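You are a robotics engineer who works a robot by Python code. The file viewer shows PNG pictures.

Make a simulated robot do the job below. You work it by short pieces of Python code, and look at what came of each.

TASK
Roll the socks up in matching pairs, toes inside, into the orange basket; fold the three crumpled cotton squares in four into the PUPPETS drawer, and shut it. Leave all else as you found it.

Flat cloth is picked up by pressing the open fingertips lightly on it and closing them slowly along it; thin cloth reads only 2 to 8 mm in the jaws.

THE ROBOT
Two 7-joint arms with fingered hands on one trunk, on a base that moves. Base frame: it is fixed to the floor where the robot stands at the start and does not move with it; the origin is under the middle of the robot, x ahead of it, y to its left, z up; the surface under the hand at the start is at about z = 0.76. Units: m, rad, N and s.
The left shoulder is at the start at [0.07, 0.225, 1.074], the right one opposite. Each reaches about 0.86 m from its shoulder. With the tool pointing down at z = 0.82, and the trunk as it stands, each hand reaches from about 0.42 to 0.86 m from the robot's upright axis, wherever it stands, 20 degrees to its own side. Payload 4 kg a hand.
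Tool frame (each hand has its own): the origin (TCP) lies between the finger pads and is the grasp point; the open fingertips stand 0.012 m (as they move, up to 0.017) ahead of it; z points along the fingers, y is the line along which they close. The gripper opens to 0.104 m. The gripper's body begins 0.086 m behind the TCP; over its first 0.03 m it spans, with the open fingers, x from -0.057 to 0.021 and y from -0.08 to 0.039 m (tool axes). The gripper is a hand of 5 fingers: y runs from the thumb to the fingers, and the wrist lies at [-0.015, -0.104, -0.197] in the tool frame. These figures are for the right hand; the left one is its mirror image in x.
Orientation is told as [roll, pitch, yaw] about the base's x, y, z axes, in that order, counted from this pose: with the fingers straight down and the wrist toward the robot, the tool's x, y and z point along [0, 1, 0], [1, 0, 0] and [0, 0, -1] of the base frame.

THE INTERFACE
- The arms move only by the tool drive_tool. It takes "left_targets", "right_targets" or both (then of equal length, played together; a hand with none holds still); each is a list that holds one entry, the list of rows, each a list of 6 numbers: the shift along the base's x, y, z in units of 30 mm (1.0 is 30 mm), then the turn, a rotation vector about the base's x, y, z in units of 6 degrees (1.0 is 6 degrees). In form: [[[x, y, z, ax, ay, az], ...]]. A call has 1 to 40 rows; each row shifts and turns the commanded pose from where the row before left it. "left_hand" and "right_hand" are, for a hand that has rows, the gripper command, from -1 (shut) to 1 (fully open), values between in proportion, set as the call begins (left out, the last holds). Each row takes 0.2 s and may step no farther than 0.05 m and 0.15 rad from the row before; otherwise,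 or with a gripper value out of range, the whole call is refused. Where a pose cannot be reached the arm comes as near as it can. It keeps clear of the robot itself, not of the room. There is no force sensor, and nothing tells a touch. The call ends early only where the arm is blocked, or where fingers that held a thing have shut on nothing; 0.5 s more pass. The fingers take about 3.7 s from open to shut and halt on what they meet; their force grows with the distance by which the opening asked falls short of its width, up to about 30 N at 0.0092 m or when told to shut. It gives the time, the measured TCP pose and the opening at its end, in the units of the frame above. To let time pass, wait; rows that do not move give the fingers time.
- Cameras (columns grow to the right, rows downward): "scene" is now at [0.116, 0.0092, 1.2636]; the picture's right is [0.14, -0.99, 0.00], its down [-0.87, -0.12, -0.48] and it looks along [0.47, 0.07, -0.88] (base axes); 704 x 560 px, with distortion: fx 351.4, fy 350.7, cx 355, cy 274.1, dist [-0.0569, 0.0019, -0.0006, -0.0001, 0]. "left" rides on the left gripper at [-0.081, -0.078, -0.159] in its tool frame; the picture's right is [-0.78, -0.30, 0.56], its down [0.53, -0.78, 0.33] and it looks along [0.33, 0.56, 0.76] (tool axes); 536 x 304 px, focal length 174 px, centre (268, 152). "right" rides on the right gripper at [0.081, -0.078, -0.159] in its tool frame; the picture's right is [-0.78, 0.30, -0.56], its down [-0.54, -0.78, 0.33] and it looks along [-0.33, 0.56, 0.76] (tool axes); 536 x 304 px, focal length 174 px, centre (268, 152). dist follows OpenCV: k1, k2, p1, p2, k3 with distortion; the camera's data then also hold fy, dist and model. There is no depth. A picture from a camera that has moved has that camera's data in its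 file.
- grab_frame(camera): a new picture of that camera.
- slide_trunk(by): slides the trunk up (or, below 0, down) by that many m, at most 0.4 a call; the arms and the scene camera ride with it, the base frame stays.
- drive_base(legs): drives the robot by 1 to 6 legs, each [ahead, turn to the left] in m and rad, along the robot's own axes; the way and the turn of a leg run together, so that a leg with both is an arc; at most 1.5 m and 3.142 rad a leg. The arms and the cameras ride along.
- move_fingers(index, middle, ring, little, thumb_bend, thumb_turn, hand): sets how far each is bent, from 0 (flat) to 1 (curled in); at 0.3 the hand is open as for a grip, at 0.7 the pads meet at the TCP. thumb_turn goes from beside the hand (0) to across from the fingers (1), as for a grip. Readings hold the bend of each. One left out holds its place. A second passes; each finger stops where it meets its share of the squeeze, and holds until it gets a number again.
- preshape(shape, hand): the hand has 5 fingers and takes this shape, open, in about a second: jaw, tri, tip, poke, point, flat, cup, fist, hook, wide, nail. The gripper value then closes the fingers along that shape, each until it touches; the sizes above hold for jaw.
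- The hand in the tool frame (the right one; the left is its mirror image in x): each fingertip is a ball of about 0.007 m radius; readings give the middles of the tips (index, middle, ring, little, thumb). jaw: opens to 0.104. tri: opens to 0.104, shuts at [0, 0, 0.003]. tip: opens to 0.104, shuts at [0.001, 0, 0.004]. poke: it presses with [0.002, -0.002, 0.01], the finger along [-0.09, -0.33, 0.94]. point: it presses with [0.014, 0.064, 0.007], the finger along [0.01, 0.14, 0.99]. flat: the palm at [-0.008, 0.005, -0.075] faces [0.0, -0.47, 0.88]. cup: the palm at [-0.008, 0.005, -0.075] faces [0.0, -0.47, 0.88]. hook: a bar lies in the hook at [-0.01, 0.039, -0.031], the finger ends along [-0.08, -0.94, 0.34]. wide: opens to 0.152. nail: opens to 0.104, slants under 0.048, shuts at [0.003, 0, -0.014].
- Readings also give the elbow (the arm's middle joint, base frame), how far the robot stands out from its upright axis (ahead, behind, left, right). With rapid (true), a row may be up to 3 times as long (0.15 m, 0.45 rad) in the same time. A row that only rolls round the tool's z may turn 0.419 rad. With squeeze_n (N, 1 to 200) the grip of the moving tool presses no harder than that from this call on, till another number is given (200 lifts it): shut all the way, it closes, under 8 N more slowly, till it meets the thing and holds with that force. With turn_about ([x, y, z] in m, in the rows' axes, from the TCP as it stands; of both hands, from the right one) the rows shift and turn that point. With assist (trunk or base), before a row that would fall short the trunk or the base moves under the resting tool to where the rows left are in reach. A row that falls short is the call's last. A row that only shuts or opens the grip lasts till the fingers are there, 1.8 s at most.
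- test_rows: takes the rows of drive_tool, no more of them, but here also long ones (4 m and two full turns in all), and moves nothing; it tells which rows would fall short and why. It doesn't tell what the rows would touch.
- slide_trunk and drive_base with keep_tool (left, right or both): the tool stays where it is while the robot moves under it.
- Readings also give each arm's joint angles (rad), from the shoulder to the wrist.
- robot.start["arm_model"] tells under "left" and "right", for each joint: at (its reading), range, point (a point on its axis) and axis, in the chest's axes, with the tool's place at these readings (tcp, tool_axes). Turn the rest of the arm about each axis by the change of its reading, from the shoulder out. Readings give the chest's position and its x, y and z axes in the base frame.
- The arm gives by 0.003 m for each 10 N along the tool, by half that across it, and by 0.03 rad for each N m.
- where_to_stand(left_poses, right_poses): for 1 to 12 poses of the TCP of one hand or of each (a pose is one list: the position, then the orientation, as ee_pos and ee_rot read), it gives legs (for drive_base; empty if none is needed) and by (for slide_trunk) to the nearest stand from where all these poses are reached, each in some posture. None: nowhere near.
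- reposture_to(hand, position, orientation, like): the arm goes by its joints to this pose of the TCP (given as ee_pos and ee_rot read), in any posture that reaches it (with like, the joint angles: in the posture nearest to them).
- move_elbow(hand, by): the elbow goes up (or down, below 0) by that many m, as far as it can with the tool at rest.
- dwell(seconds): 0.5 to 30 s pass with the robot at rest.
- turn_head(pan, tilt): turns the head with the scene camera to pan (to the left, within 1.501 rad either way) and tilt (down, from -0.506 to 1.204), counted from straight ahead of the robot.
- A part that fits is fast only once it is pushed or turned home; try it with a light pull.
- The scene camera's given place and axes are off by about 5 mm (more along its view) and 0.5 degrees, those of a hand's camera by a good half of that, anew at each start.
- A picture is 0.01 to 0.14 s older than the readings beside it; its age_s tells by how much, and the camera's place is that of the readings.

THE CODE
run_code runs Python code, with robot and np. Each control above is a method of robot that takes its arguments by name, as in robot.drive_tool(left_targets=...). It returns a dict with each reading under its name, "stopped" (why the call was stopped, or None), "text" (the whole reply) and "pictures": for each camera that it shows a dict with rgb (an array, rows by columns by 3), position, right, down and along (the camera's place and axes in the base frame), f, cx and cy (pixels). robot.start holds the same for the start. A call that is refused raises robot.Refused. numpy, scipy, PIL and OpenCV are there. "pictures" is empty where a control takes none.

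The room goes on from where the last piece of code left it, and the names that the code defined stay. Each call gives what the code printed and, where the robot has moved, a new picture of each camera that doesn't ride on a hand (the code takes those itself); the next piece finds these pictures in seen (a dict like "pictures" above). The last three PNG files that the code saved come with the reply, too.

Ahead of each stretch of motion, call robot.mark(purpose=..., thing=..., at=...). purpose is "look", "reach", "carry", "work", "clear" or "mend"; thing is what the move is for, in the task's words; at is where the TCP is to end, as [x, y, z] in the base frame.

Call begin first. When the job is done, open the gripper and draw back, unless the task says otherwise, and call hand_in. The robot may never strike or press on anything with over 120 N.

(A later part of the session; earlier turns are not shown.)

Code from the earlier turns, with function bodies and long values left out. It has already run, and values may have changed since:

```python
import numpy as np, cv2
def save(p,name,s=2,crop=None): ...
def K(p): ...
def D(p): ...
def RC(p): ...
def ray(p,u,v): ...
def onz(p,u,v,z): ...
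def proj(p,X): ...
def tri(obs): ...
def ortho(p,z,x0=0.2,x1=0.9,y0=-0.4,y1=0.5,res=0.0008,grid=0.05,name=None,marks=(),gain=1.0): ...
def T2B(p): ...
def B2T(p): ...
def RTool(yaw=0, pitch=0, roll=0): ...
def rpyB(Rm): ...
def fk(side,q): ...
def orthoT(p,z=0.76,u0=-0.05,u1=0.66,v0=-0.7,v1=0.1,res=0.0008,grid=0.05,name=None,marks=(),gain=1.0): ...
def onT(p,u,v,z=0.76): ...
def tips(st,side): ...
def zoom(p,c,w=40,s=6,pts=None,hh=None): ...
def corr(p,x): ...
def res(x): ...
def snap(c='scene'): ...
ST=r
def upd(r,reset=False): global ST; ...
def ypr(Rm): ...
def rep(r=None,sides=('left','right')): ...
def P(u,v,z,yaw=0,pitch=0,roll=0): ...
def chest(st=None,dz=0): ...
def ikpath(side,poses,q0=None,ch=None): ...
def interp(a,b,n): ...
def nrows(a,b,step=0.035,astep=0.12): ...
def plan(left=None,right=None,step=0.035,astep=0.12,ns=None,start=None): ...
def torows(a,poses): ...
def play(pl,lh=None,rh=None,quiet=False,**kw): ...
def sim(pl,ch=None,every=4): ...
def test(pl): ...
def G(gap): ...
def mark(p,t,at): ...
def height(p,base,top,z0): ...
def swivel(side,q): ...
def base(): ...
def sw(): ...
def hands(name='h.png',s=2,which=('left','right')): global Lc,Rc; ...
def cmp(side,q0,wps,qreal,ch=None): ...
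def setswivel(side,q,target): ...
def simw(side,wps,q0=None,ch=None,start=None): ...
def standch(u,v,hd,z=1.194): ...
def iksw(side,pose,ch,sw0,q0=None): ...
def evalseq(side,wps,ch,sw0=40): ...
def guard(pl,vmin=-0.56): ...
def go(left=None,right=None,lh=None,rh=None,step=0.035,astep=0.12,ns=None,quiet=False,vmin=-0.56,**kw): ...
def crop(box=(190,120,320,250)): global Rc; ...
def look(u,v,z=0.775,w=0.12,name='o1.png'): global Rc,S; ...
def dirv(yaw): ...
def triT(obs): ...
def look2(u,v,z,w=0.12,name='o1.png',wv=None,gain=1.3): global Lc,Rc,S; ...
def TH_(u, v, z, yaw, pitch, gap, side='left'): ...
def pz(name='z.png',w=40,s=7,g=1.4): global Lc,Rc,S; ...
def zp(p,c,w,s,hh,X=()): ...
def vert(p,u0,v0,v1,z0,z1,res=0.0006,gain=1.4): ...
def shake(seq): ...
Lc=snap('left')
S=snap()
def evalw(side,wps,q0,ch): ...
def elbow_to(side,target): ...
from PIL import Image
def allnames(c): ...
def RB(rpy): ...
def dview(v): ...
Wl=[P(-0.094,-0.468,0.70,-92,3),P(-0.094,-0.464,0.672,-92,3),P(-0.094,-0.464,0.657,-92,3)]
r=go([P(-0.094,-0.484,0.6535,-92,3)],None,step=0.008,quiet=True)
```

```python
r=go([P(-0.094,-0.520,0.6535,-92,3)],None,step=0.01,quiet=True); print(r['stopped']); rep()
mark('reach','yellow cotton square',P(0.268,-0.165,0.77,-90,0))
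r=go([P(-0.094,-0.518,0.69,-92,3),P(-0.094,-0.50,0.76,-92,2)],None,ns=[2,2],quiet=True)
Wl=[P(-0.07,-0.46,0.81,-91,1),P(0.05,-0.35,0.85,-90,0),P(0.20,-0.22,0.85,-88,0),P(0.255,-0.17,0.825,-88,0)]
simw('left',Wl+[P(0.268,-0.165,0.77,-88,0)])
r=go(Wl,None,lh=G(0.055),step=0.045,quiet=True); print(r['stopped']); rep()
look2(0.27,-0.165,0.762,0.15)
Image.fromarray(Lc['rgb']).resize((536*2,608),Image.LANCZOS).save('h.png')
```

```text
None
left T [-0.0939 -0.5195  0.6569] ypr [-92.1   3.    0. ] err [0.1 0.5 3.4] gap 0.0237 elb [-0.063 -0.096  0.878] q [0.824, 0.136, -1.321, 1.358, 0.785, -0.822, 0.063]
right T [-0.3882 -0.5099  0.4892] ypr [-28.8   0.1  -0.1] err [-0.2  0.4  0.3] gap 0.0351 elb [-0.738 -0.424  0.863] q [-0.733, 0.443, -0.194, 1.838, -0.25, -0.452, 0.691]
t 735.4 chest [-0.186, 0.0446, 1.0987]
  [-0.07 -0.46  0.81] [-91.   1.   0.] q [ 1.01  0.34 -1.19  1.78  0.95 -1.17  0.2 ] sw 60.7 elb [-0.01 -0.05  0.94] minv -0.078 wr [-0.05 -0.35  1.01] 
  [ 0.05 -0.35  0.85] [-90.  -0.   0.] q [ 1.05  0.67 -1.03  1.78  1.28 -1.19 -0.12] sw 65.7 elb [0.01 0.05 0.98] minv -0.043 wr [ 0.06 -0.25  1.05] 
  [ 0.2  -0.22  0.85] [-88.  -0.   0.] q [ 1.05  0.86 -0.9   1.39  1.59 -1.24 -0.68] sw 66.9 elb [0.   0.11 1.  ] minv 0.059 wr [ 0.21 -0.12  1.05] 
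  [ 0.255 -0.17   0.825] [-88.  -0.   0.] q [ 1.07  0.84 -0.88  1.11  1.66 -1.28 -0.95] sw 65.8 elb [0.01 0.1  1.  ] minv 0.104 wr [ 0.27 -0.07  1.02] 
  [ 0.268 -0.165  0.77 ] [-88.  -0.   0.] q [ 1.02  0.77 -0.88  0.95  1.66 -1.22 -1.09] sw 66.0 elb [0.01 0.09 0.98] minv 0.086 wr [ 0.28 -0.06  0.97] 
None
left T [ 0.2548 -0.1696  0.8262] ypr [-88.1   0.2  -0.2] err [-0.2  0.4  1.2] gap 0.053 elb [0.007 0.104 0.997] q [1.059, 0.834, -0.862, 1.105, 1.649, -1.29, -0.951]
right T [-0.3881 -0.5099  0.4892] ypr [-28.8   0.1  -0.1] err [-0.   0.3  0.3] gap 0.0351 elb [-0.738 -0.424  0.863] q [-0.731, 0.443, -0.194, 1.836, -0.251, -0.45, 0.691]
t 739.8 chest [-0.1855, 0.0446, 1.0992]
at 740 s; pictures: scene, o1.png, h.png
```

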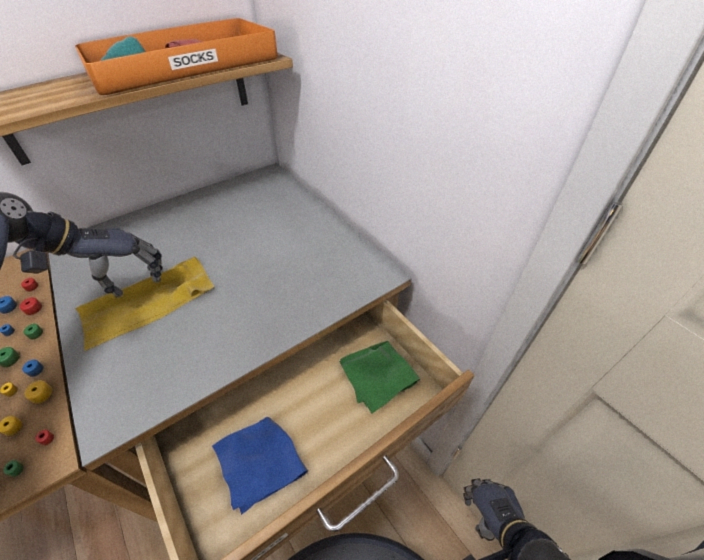

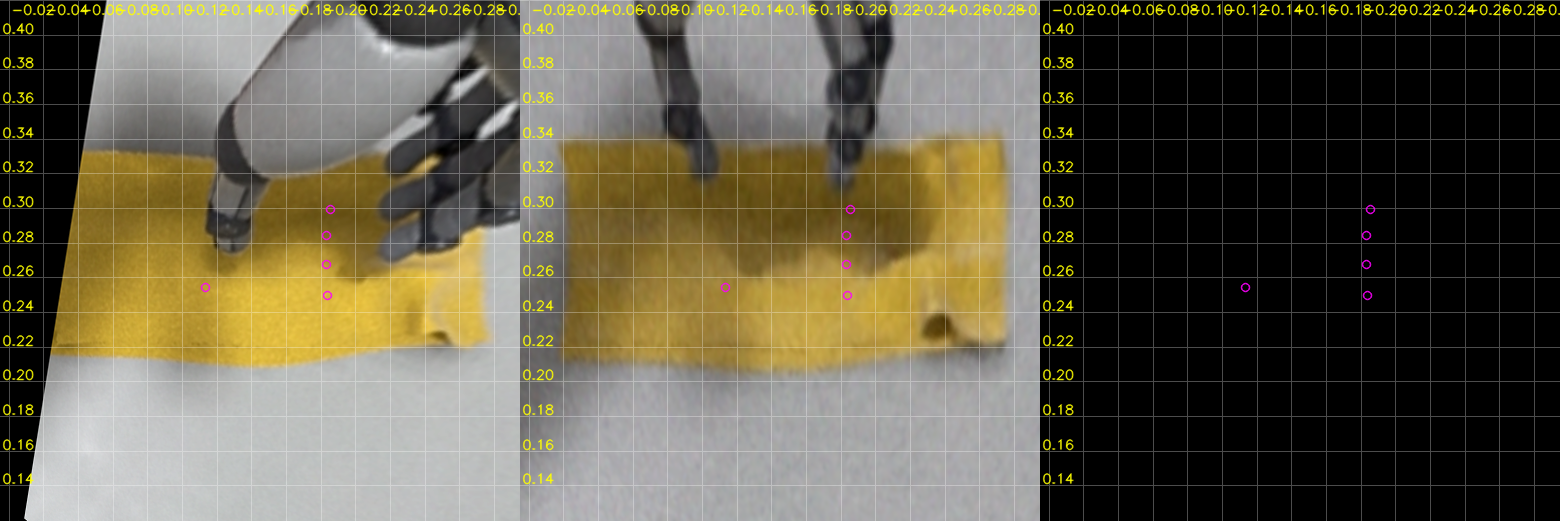

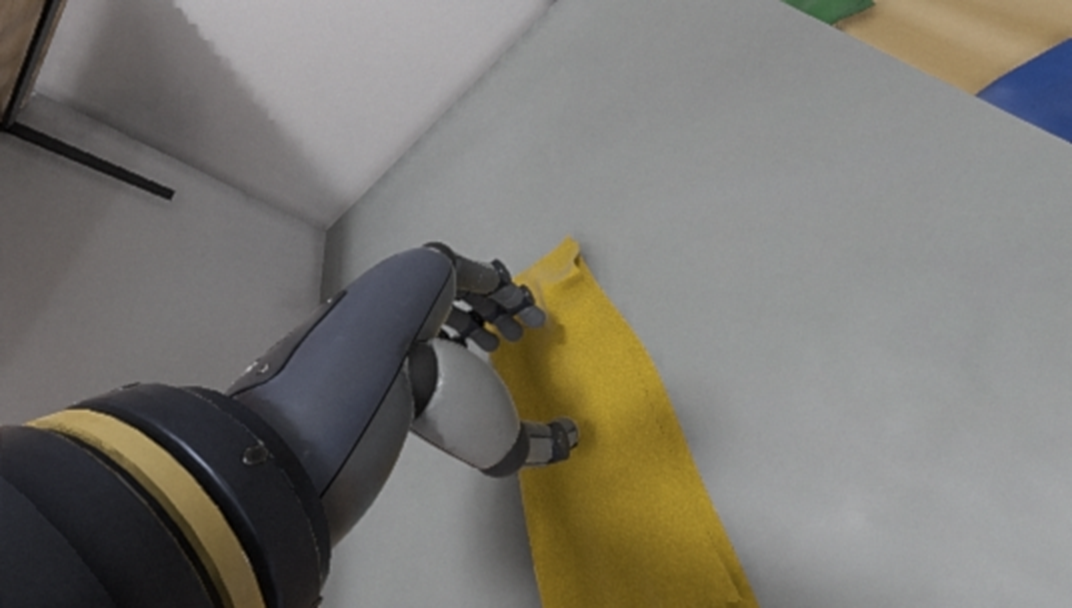

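```python
py=(0.269,-0.167)
Wl=[P(*py,0.785,-89,0),P(*py,0.7700,-89,0)]
r=go(Wl,None,ns=[2,2],quiet=True); rep()
mark('work','yellow cotton square',P(*py,0.83,-89,0))
r=go([P(*py,0.7695,-89,0)],None,lh=-1,ns=[10],quiet=True,squeeze_n=20); rep()
r=go([P(*py,0.83,-89,0)],None,step=0.015,quiet=True); rep()
look2(0.27,-0.165,0.762,0.15)
s=S['rgb'][220:360,60:230].astype(float)
s=np.clip((s/255)**0.8*255*1.1,0,255).astype(np.uint8)
Image.fromarray(s).resize((1020,840),Image.LANCZOS).save('s.png')
Image.fromarray(Lc['rgb']).resize((536*2,608),Image.LANCZOS).save('h.png')
```

```text
left T [ 0.2688 -0.1666  0.7728] ypr [-88.9   0.2  -0.1] err [-0.2  0.4  2.8] gap 0.0533 elb [0.008 0.084 0.982] q [1.03, 0.764, -0.89, 0.93, 1.672, -1.234, -1.112]
right T [-0.3882 -0.51    0.4891] ypr [-28.8   0.1  -0.1] err [-0.1  0.3  0.2] gap 0.0351 elb [-0.738 -0.424  0.863] q [-0.731, 0.443, -0.194, 1.836, -0.251, -0.45, 0.691]
t 741.1 chest [-0.1858, 0.0445, 1.0992]
left T [ 0.2687 -0.1664  0.7734] ypr [-88.8   0.1  -0.1] err [-0.3  0.6  3.9] gap 0.0 elb [0.008 0.084 0.982] q [1.031, 0.764, -0.89, 0.93, 1.67, -1.236, -1.108]
right T [-0.3883 -0.51    0.4892] ypr [-28.8   0.1  -0.1] err [-0.2  0.3  0.3] gap 0.0351 elb [-0.738 -0.424  0.863] q [-0.731, 0.443, -0.194, 1.836, -0.251, -0.45, 0.691]
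t 745.4 chest [-0.1861, 0.0444, 1.0992]
left T [ 0.2686 -0.1663  0.8329] ypr [-88.9   0.1  -0.1] err [-0.4  0.7  2.9] gap 0.0 elb [0.012 0.092 1.003] q [1.107, 0.803, -0.871, 1.011, 1.656, -1.325, -1.012]
right T [-0.3882 -0.51    0.4892] ypr [-28.8   0.1  -0.1] err [-0.1  0.3  0.3] gap 0.0351 elb [-0.738 -0.424  0.863] q [-0.731, 0.443, -0.194, 1.836, -0.251, -0.452, 0.691]
t 746.8 chest [-0.1858, 0.0445, 1.0992]
at 747 s; pictures: scene, o1.png, s.png, h.png
```

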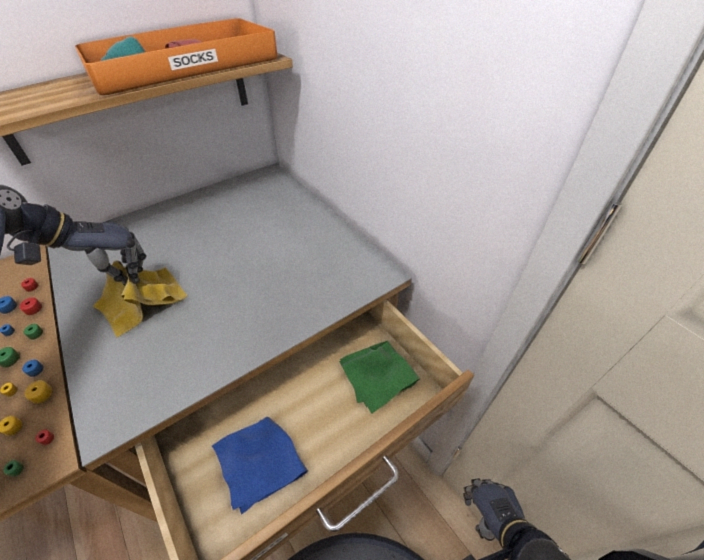

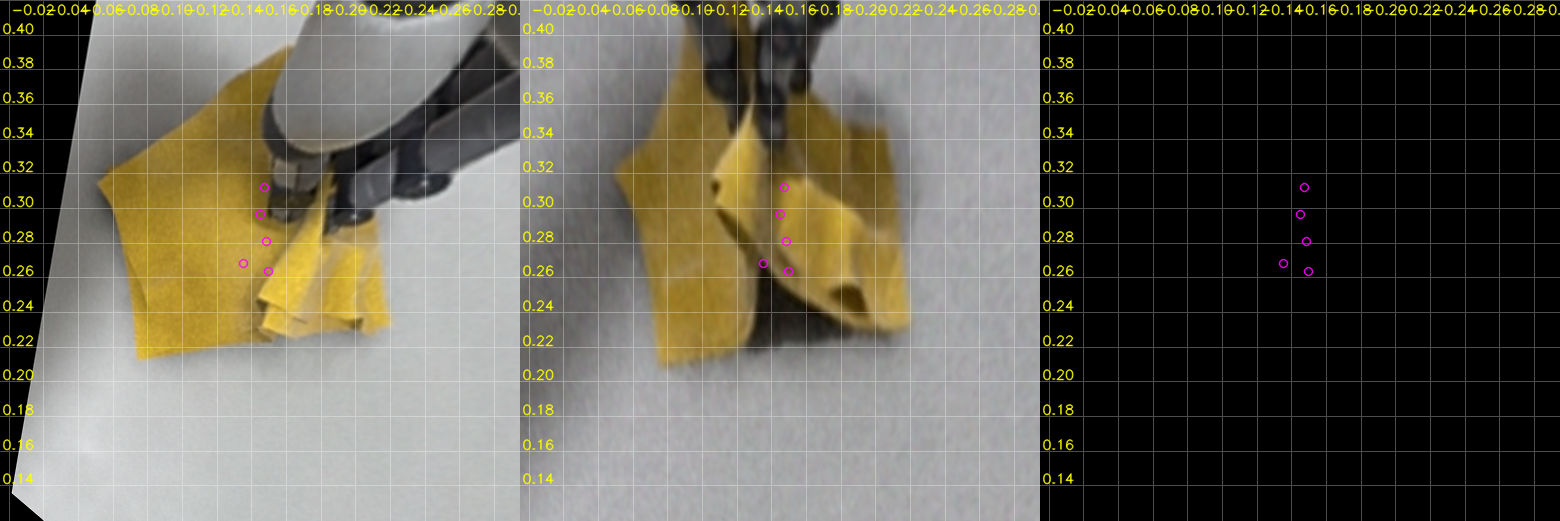

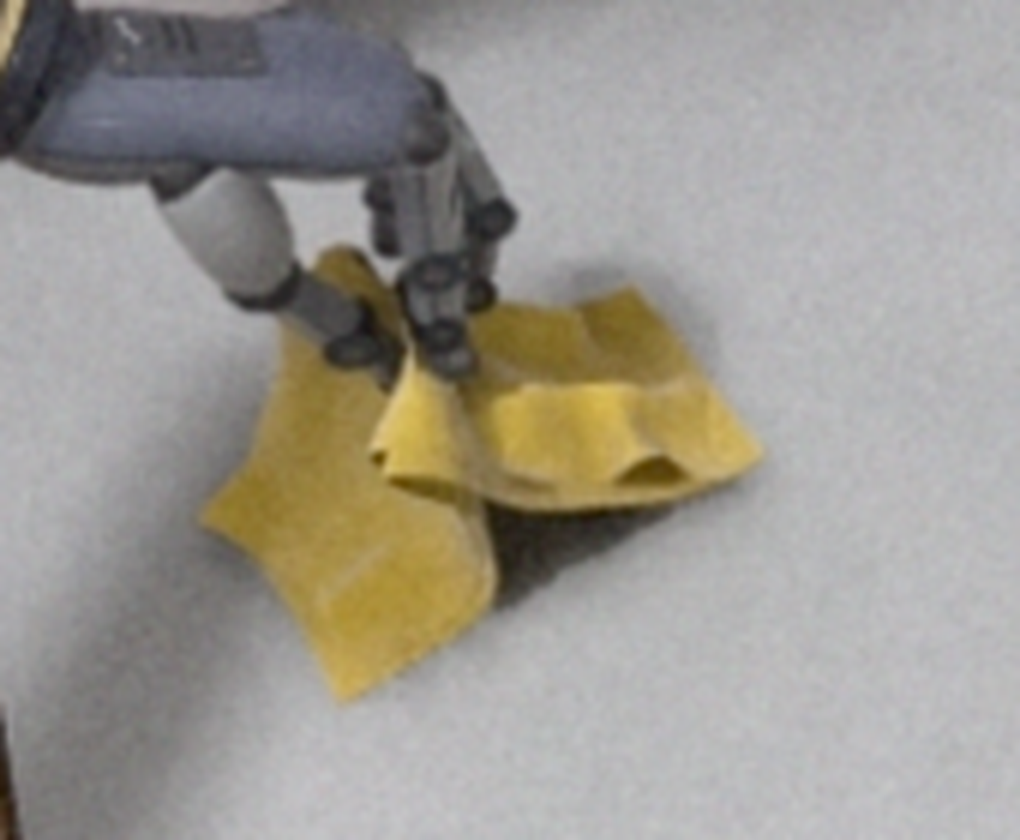

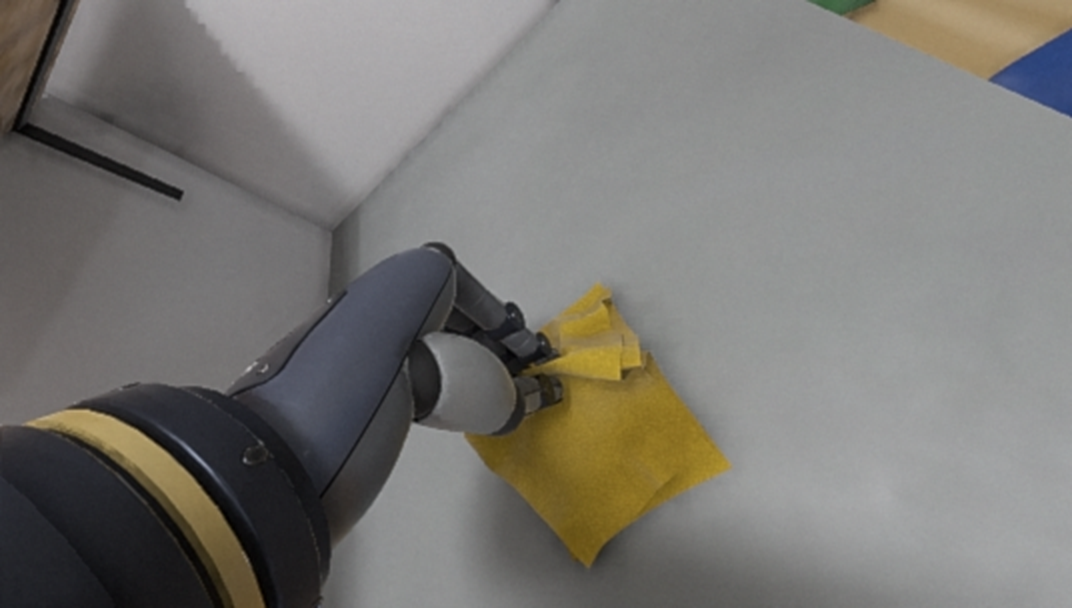

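```python
mark('carry','yellow cotton square',P(-0.10,-0.262,0.84,-90,-8))
Wl=[P(0.26,-0.17,0.895,-89,0),P(0.19,-0.19,0.917,-89,0),P(-0.02,-0.255,0.91,-90,-5),P(-0.075,-0.262,0.895,-90,-8),P(-0.10,-0.262,0.84,-90,-8)]
simw('left',Wl)
r=go(Wl,None,step=0.028,quiet=True); rep()
look2(-0.1,-0.3,0.647,0.15)
s=S['rgb'][350:480,190:320].astype(float)
s=np.clip((s/255)**0.75*255*1.15,0,255).astype(np.uint8)
a=Lc['rgb'][140:270,225:355].astype(float)
a=np.clip((a/255)**0.75*255*1.15,0,255).astype(np.uint8)
Image.fromarray(np.concatenate([s,a],1)).resize((260*6,130*6),Image.LANCZOS).save('s.png')
```

```text
[ 0.26  -0.17   0.895] [-89.  -0.   0.] q [ 1.2   0.83 -0.87  1.09  1.66 -1.41 -0.91] sw 62.2 elb [0.02 0.1  1.03] minv 0.093 wr [ 0.27 -0.07  1.09] 
  [ 0.19  -0.19   0.917] [-89.  -0.   0.] q [ 1.13  0.95 -0.85  1.47  1.66 -1.36 -0.64] sw 65.4 elb [0.   0.13 1.02] minv 0.105 wr [ 0.2  -0.09  1.11] 
  [-0.02  -0.255  0.91 ] [-90.  -5.   0.] q [ 1.1   0.92 -0.96  2.18  1.41 -1.36  0.09] sw 69.7 elb [0.   0.13 1.01] minv 0.125 wr [-0.01 -0.17  1.12] 
  [-0.075 -0.262  0.895] [-90.  -8.   0.] q [ 1.11  0.83 -1.03  2.31  1.31 -1.43  0.29] sw 69.6 elb [0.01 0.1  1.  ] minv 0.099 wr [-0.06 -0.19  1.1 ] 
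  [-0.1   -0.262  0.84 ] [-90.  -8.   0.] q [ 0.98  0.83 -1.13  2.36  1.12 -1.35  0.34] sw 70.3 elb [-0.    0.1   0.98] minv 0.100 wr [-0.09 -0.19  1.05] 
left T [-0.1013 -0.2617  0.8422] ypr [-89.8  -7.6  -0.1] err [-1.3  0.3  2.2] gap 0.0 elb [-0.002  0.106  0.977] q [0.986, 0.833, -1.127, 2.368, 1.117, -1.349, 0.347]
right T [-0.3881 -0.51    0.4892] ypr [-28.8   0.1  -0.1] err [-0.   0.2  0.3] gap 0.0351 elb [-0.738 -0.424  0.863] q [-0.731, 0.442, -0.194, 1.834, -0.251, -0.45, 0.691]
t 751.2 chest [-0.1856, 0.0445, 1.0997]
at 752 s; pictures: scene, o1.png, s.png
```

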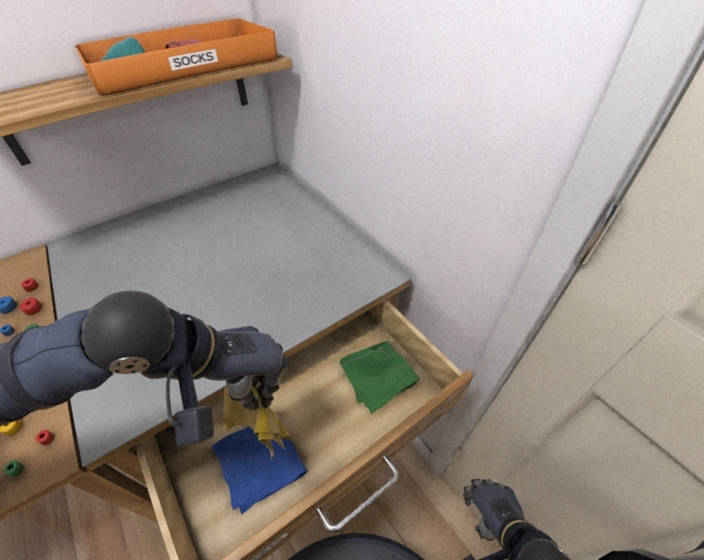

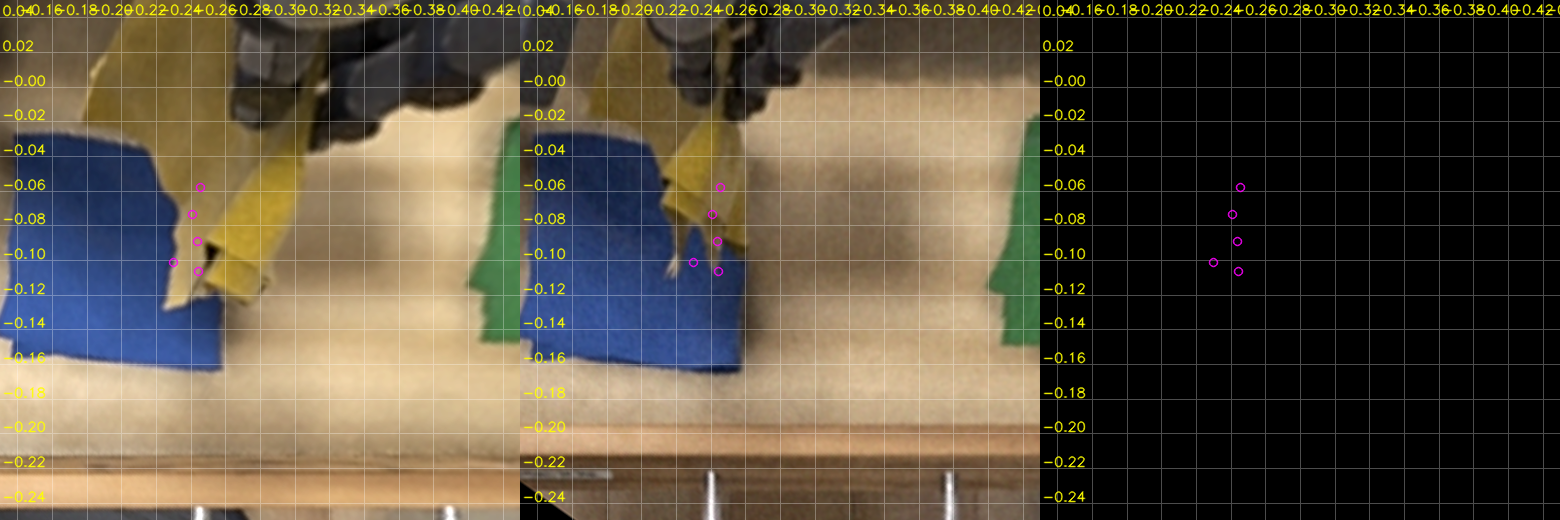

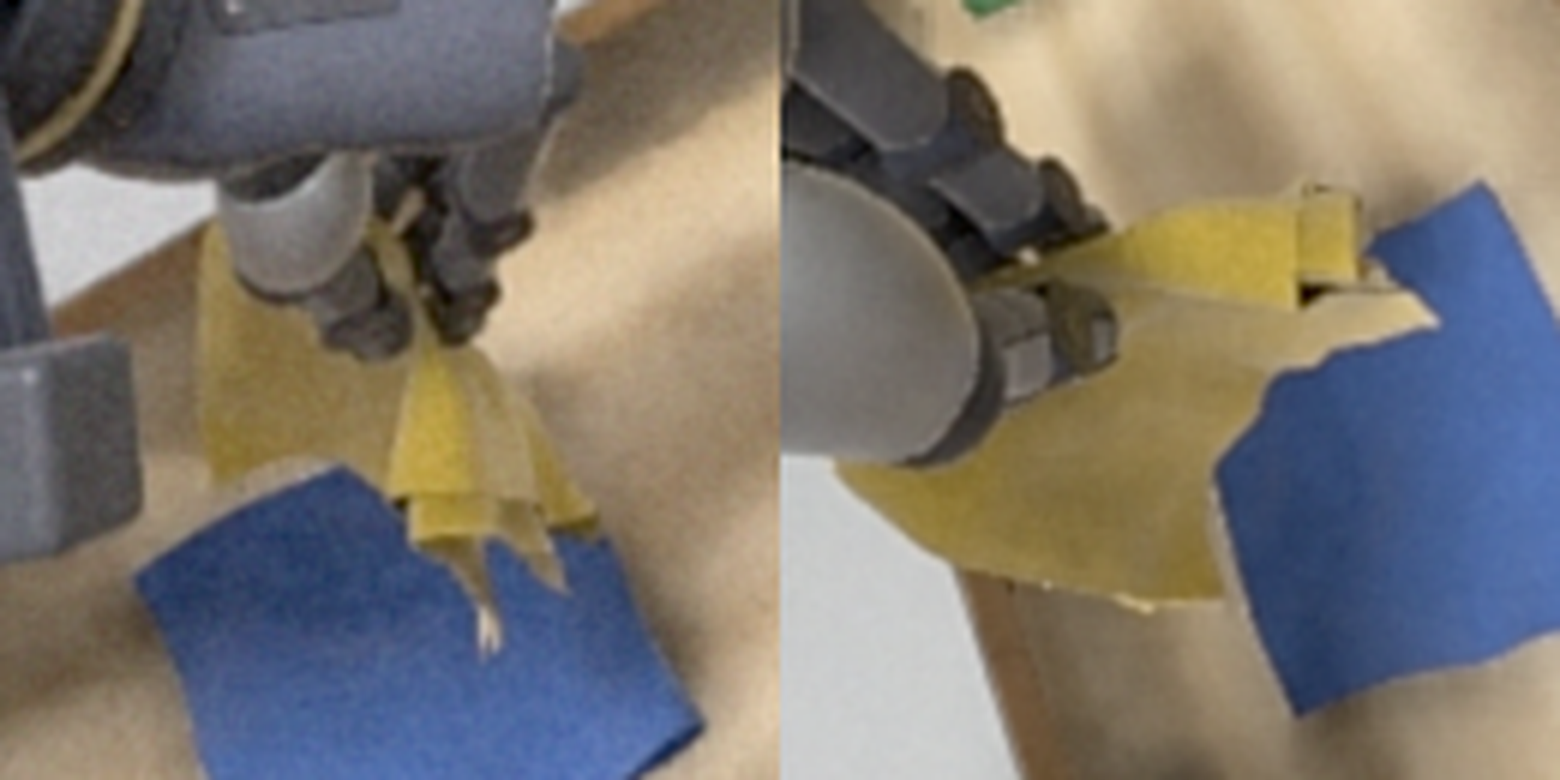

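```python
mark('carry','yellow cotton square',P(-0.103,-0.39,0.669,-100,-38))
Wl=[P(-0.105,-0.264,0.79,-98,-8),P(-0.105,-0.298,0.75,-100,-10),P(-0.104,-0.348,0.703,-100,-20),P(-0.103,-0.39,0.669,-100,-38)]
simw('left',Wl)
r=go(Wl,None,step=0.018,astep=0.08,quiet=True); rep()
dview(-0.34)
```

```text
[-0.105 -0.264  0.79 ] [-98.  -8.   0.] q [ 0.9   0.83 -1.21  2.29  1.06 -1.23  0.15] sw 71.4 elb [-0.01  0.11  0.96] minv 0.107 wr [-0.08 -0.19  1.  ] 
  [-0.105 -0.298  0.75 ] [-100.  -10.    0.] q [ 0.88  0.69 -1.28  2.14  0.99 -1.22  0.1 ] sw 68.9 elb [-0.01  0.07  0.93] minv 0.069 wr [-0.08 -0.23  0.96] 
  [-0.104 -0.348  0.703] [-100.  -20.    0.] q [ 0.92  0.42 -1.38  1.84  0.95 -1.34  0.1 ] sw 66.1 elb [-0.02 -0.02  0.92] minv -0.017 wr [-0.08 -0.32  0.92] 
  [-0.103 -0.39   0.669] [-100.  -38.    0.] q [ 0.99  0.09 -1.48  1.39  1.   -1.52  0.05] sw 66.8 elb [-0.04 -0.13  0.92] minv -0.127 wr [-0.1  -0.43  0.89] 
left T [-0.1035 -0.3893  0.6716] ypr [-100.   -37.9   -0.1] err [-0.5  0.7  2.6] gap 0.0 elb [-0.041 -0.126  0.922] q [1.002, 0.093, -1.478, 1.398, 1.009, -1.522, 0.058]
right T [-0.3881 -0.5097  0.4893] ypr [-28.8   0.1  -0.1] err [-0.   0.5  0.4] gap 0.0351 elb [-0.738 -0.424  0.863] q [-0.733, 0.443, -0.194, 1.838, -0.25, -0.452, 0.691]
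t 755.2 chest [-0.1857, 0.045, 1.0987]
at 755 s; pictures: scene, o1.png, s.png
```

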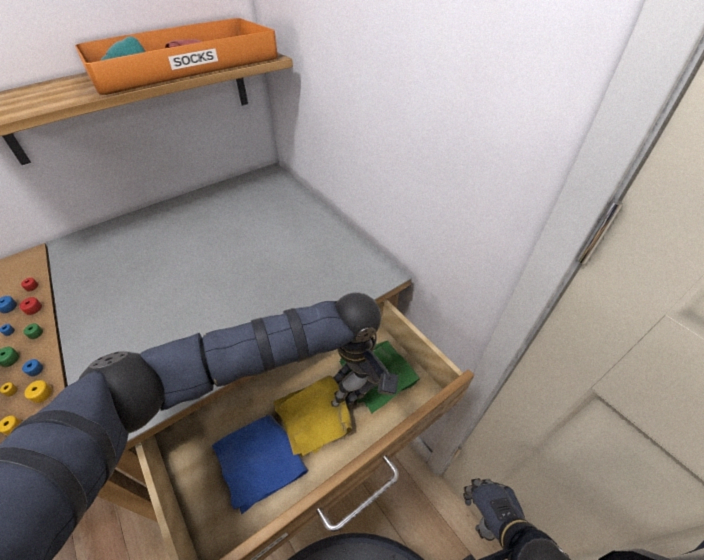

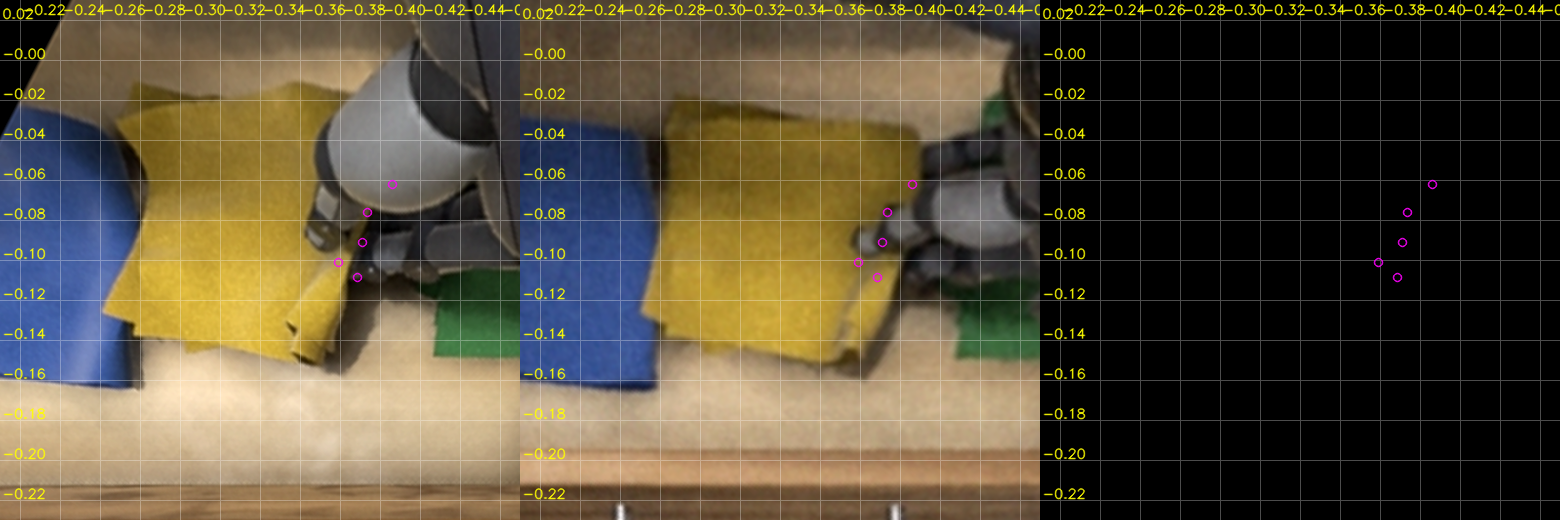

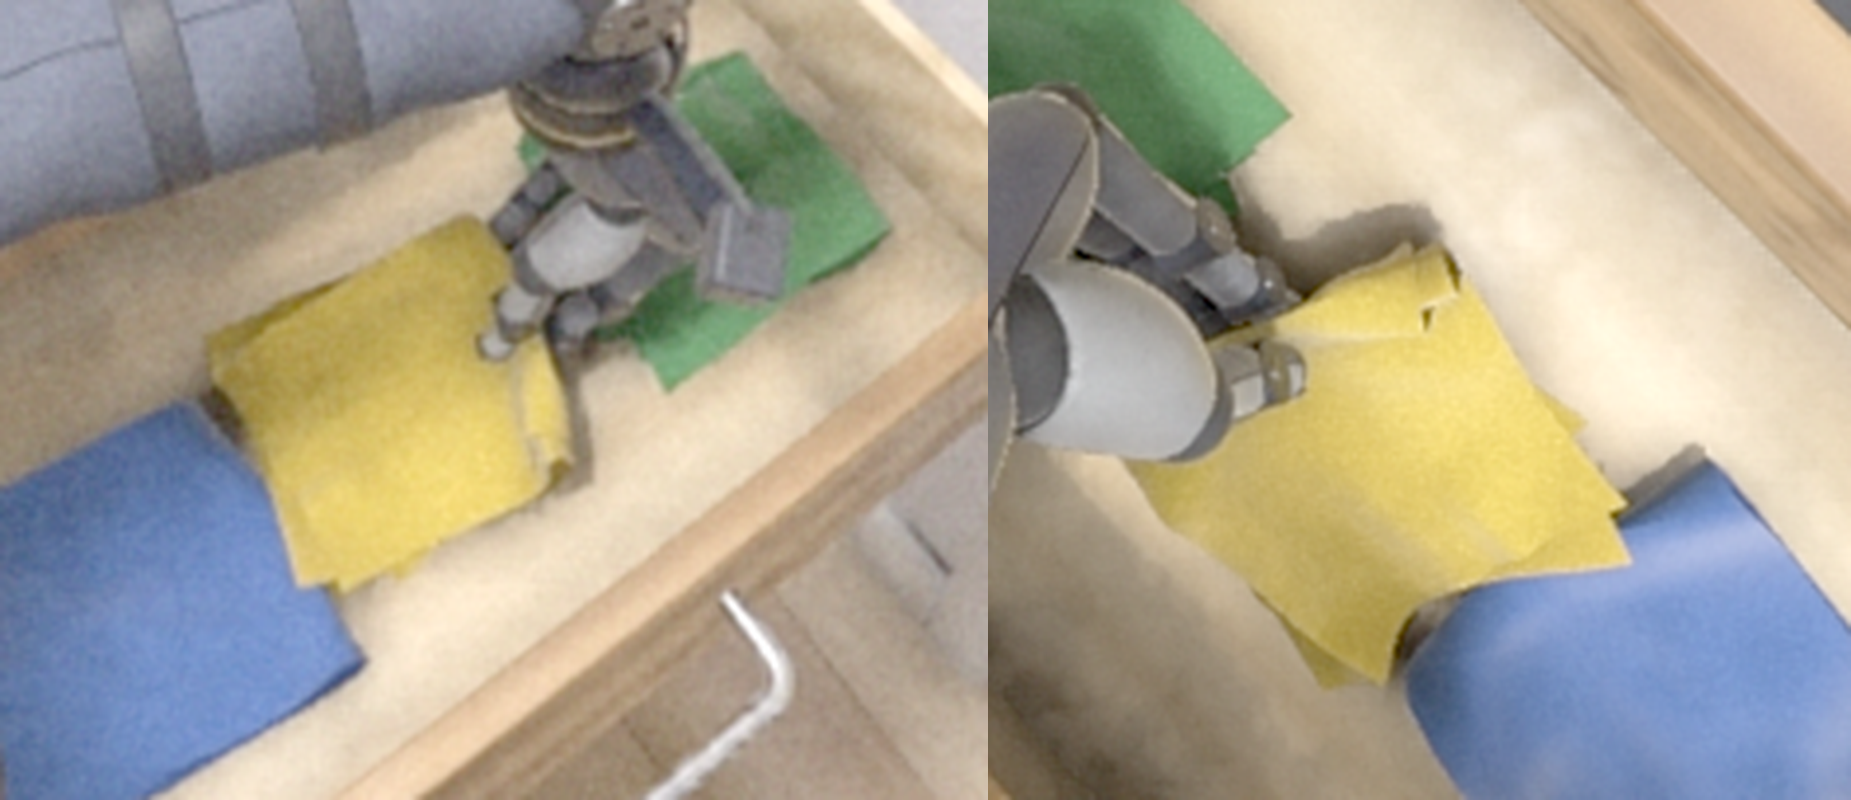

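```python
r=go([P(-0.103,-0.401,0.671,-90,-38)],None,ns=[2],quiet=True)
mark('clear','yellow cotton square',P(-0.103,-0.45,0.76,-90,-10))
Wl=[P(-0.103,-0.414,0.675,-90,-34),P(-0.103,-0.444,0.679,-90,-22),P(-0.103,-0.455,0.76,-90,-10)]
r=go(Wl,None,lh=G(0.024),ns=[4,3,3],quiet=True); print(r['stopped']); rep()
dview(-0.34)
```

```text
None
left T [-0.1034 -0.454   0.7619] ypr [-90.1  -9.5   0.1] err [-0.4  1.   1.9] gap 0.0255 elb [-0.02  -0.084  0.928] q [0.997, 0.232, -1.292, 1.705, 0.895, -1.292, 0.283]
right T [-0.3881 -0.5099  0.4892] ypr [-28.8   0.1  -0.1] err [-0.   0.3  0.3] gap 0.0351 elb [-0.738 -0.424  0.863] q [-0.731, 0.442, -0.194, 1.833, -0.251, -0.45, 0.691]
t 758.5 chest [-0.1857, 0.0445, 1.0998]
at 758 s; pictures: scene, o1.png, s.png
```

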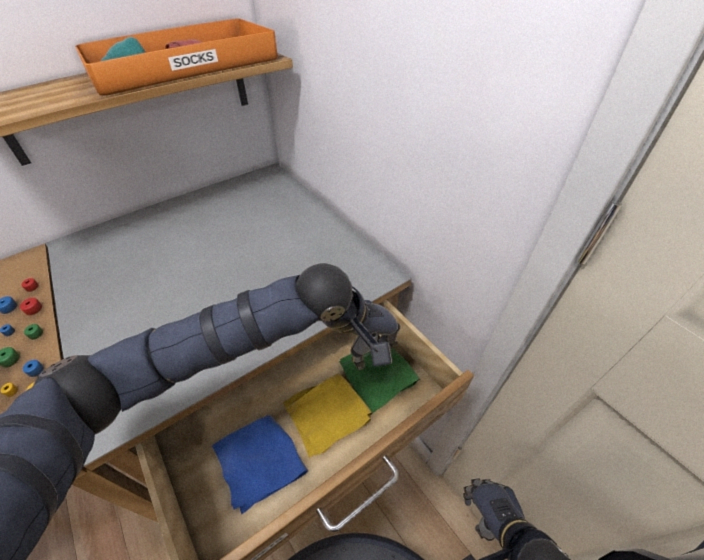

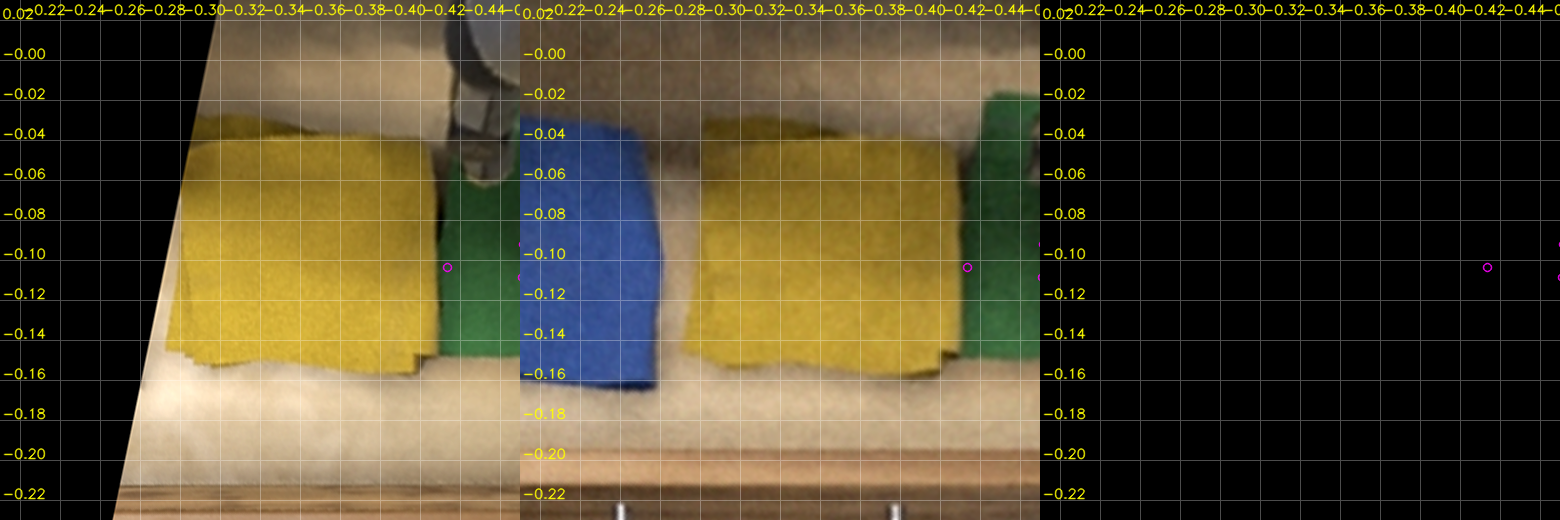

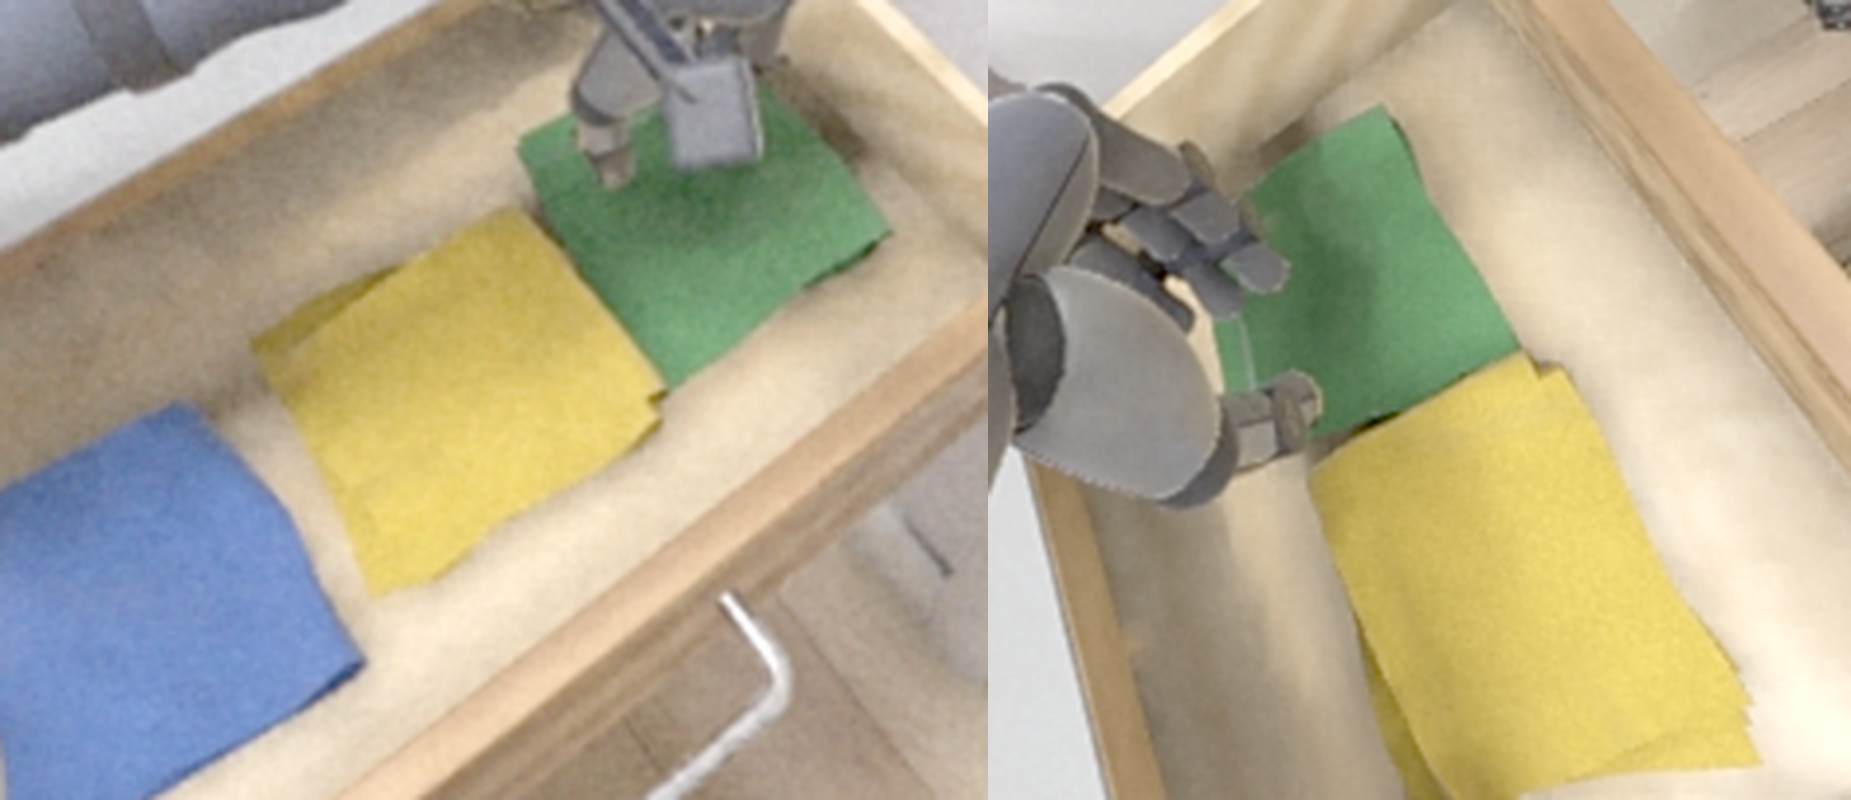

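```python
mark('clear','yellow cotton square',P(0.045,-0.213,0.93,-50,0))
Wl=[P(-0.085,-0.43,0.83,-85,-5),P(-0.02,-0.33,0.90,-70,0),P(0.045,-0.213,0.93,-50,0)]
simw('left',Wl)
r=go(Wl,None,step=0.045,quiet=True); print(r['stopped'])
mark('reach','PUPPETS drawer',P(-0.268,-0.312,0.681,0,38))
r=robot.drive_base(legs=[[-0.15,0.29]]); upd(r,True); print(r['stopped'],base()); rep()
look2(-0.13,-0.325,0.648,0.27)
from PIL import ImageDraw
im=Image.open('o1.png').crop((0,0,1040,520)).resize((1560,780),Image.LANCZOS); im.save('o1.png')
```

```text
[-0.085 -0.43   0.83 ] [-85.  -5.  -0.] q [ 1.05  0.34 -1.19  1.89  0.93 -1.37  0.39] sw 61.3 elb [-0.   -0.05  0.95] minv -0.078 wr [-0.08 -0.34  1.04] 
  [-0.02 -0.33  0.9 ] [-70.  -0.   0.] q [ 1.05  0.68 -0.99  2.16  1.   -1.43  0.55] sw 63.7 elb [0.01 0.06 0.98] minv -0.043 wr [-0.04 -0.23  1.1 ] 
  [ 0.045 -0.213  0.93 ] [-50.  -0.   0.] q [ 1.    1.04 -0.81  2.27  1.1  -1.45  0.69] sw 69.2 elb [-0.02  0.17  1.02] minv 0.067 wr [-0.01 -0.12  1.13] 
None
None (array([-0.597 , -0.1078]), -12.44)
left T [-0.1002 -0.0128  0.9316] ypr [-33.3   0.1   0.1] err [0. 0. 0.] gap 0.0255 elb [-0.268  0.333  1.015] q [1.0, 1.045, -0.796, 2.278, 1.098, -1.456, 0.693]
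right T [-0.4294 -0.4217  0.4891] ypr [-12.2  -0.   -0.1] err [0. 0. 0.] gap 0.0351 elb [-0.79  -0.439  0.863] q [-0.731, 0.442, -0.194, 1.834, -0.251, -0.45, 0.691]
t 762.9 chest [-0.3324, 0.0536, 1.0997]
at 763 s; pictures: scene, o1.png
```

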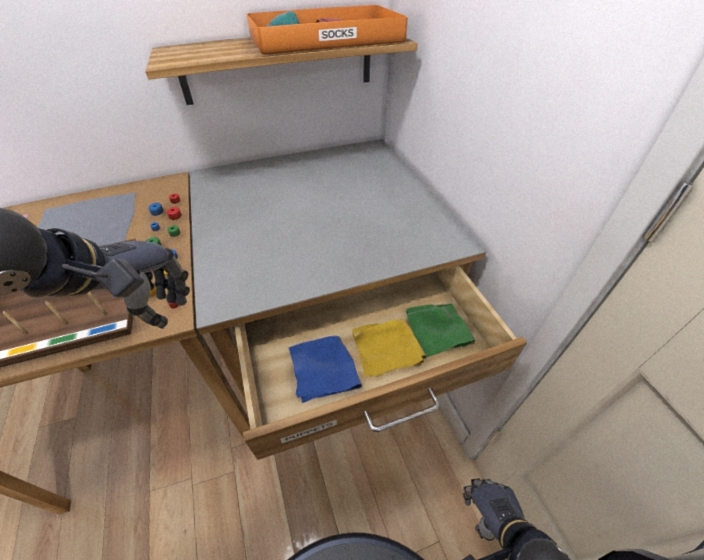

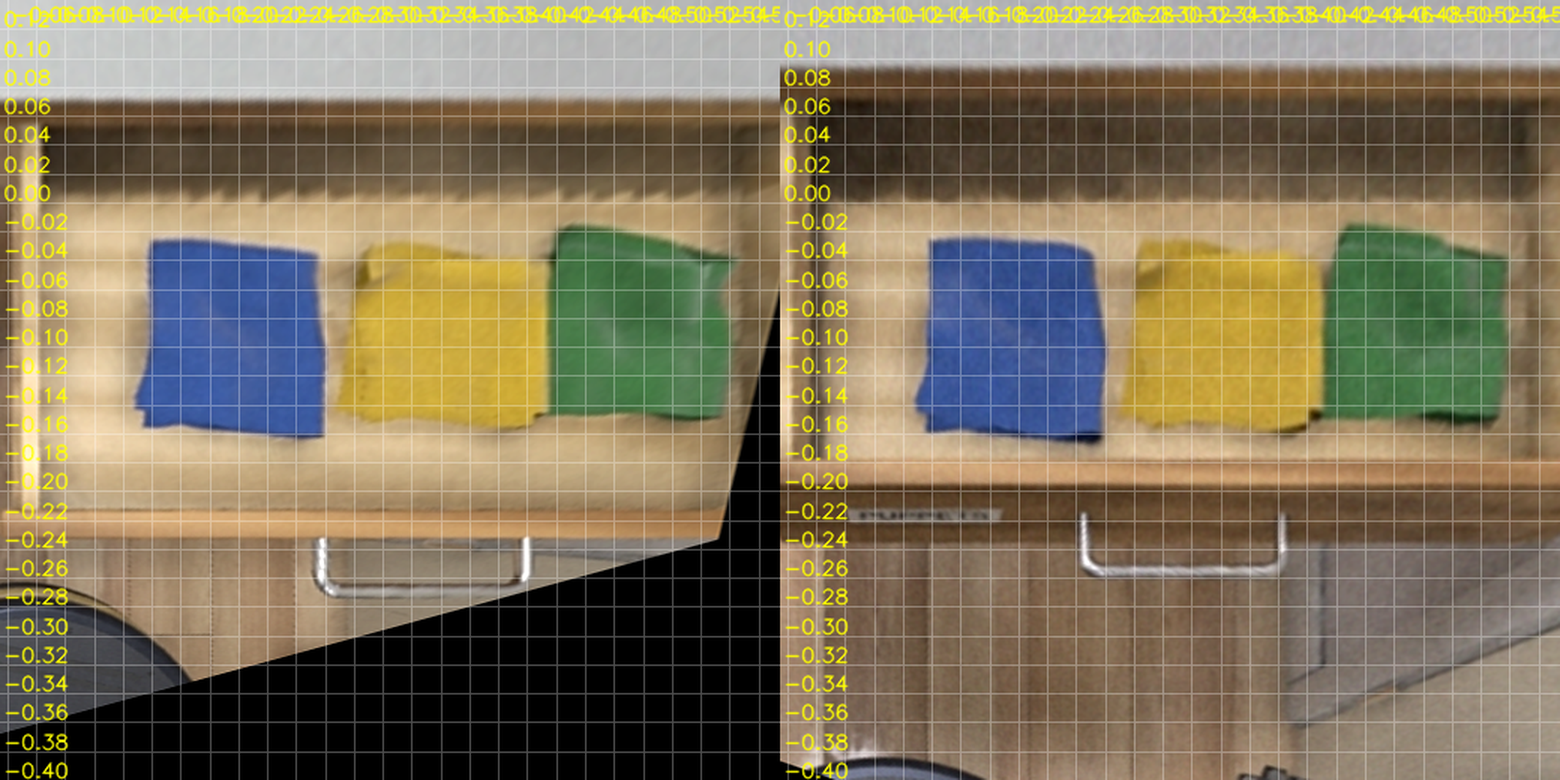

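```python
s=S['rgb'][285:415,270:500].astype(float)
s=np.clip((s/255)**0.7*255*1.15,0,255).astype(np.uint8)
Image.fromarray(s).resize((230*7,130*7),Image.LANCZOS).save('s.png')
Image.fromarray(np.clip((Lc['rgb']/255.)**0.7*255*1.1,0,255).astype(np.uint8)).resize((536*3,304*3),Image.LANCZOS).save('h.png')
look2(-0.26,-0.325,0.685,0.1)
```

```text
at 763 s; pictures: s.png, h.png, o1.png
```

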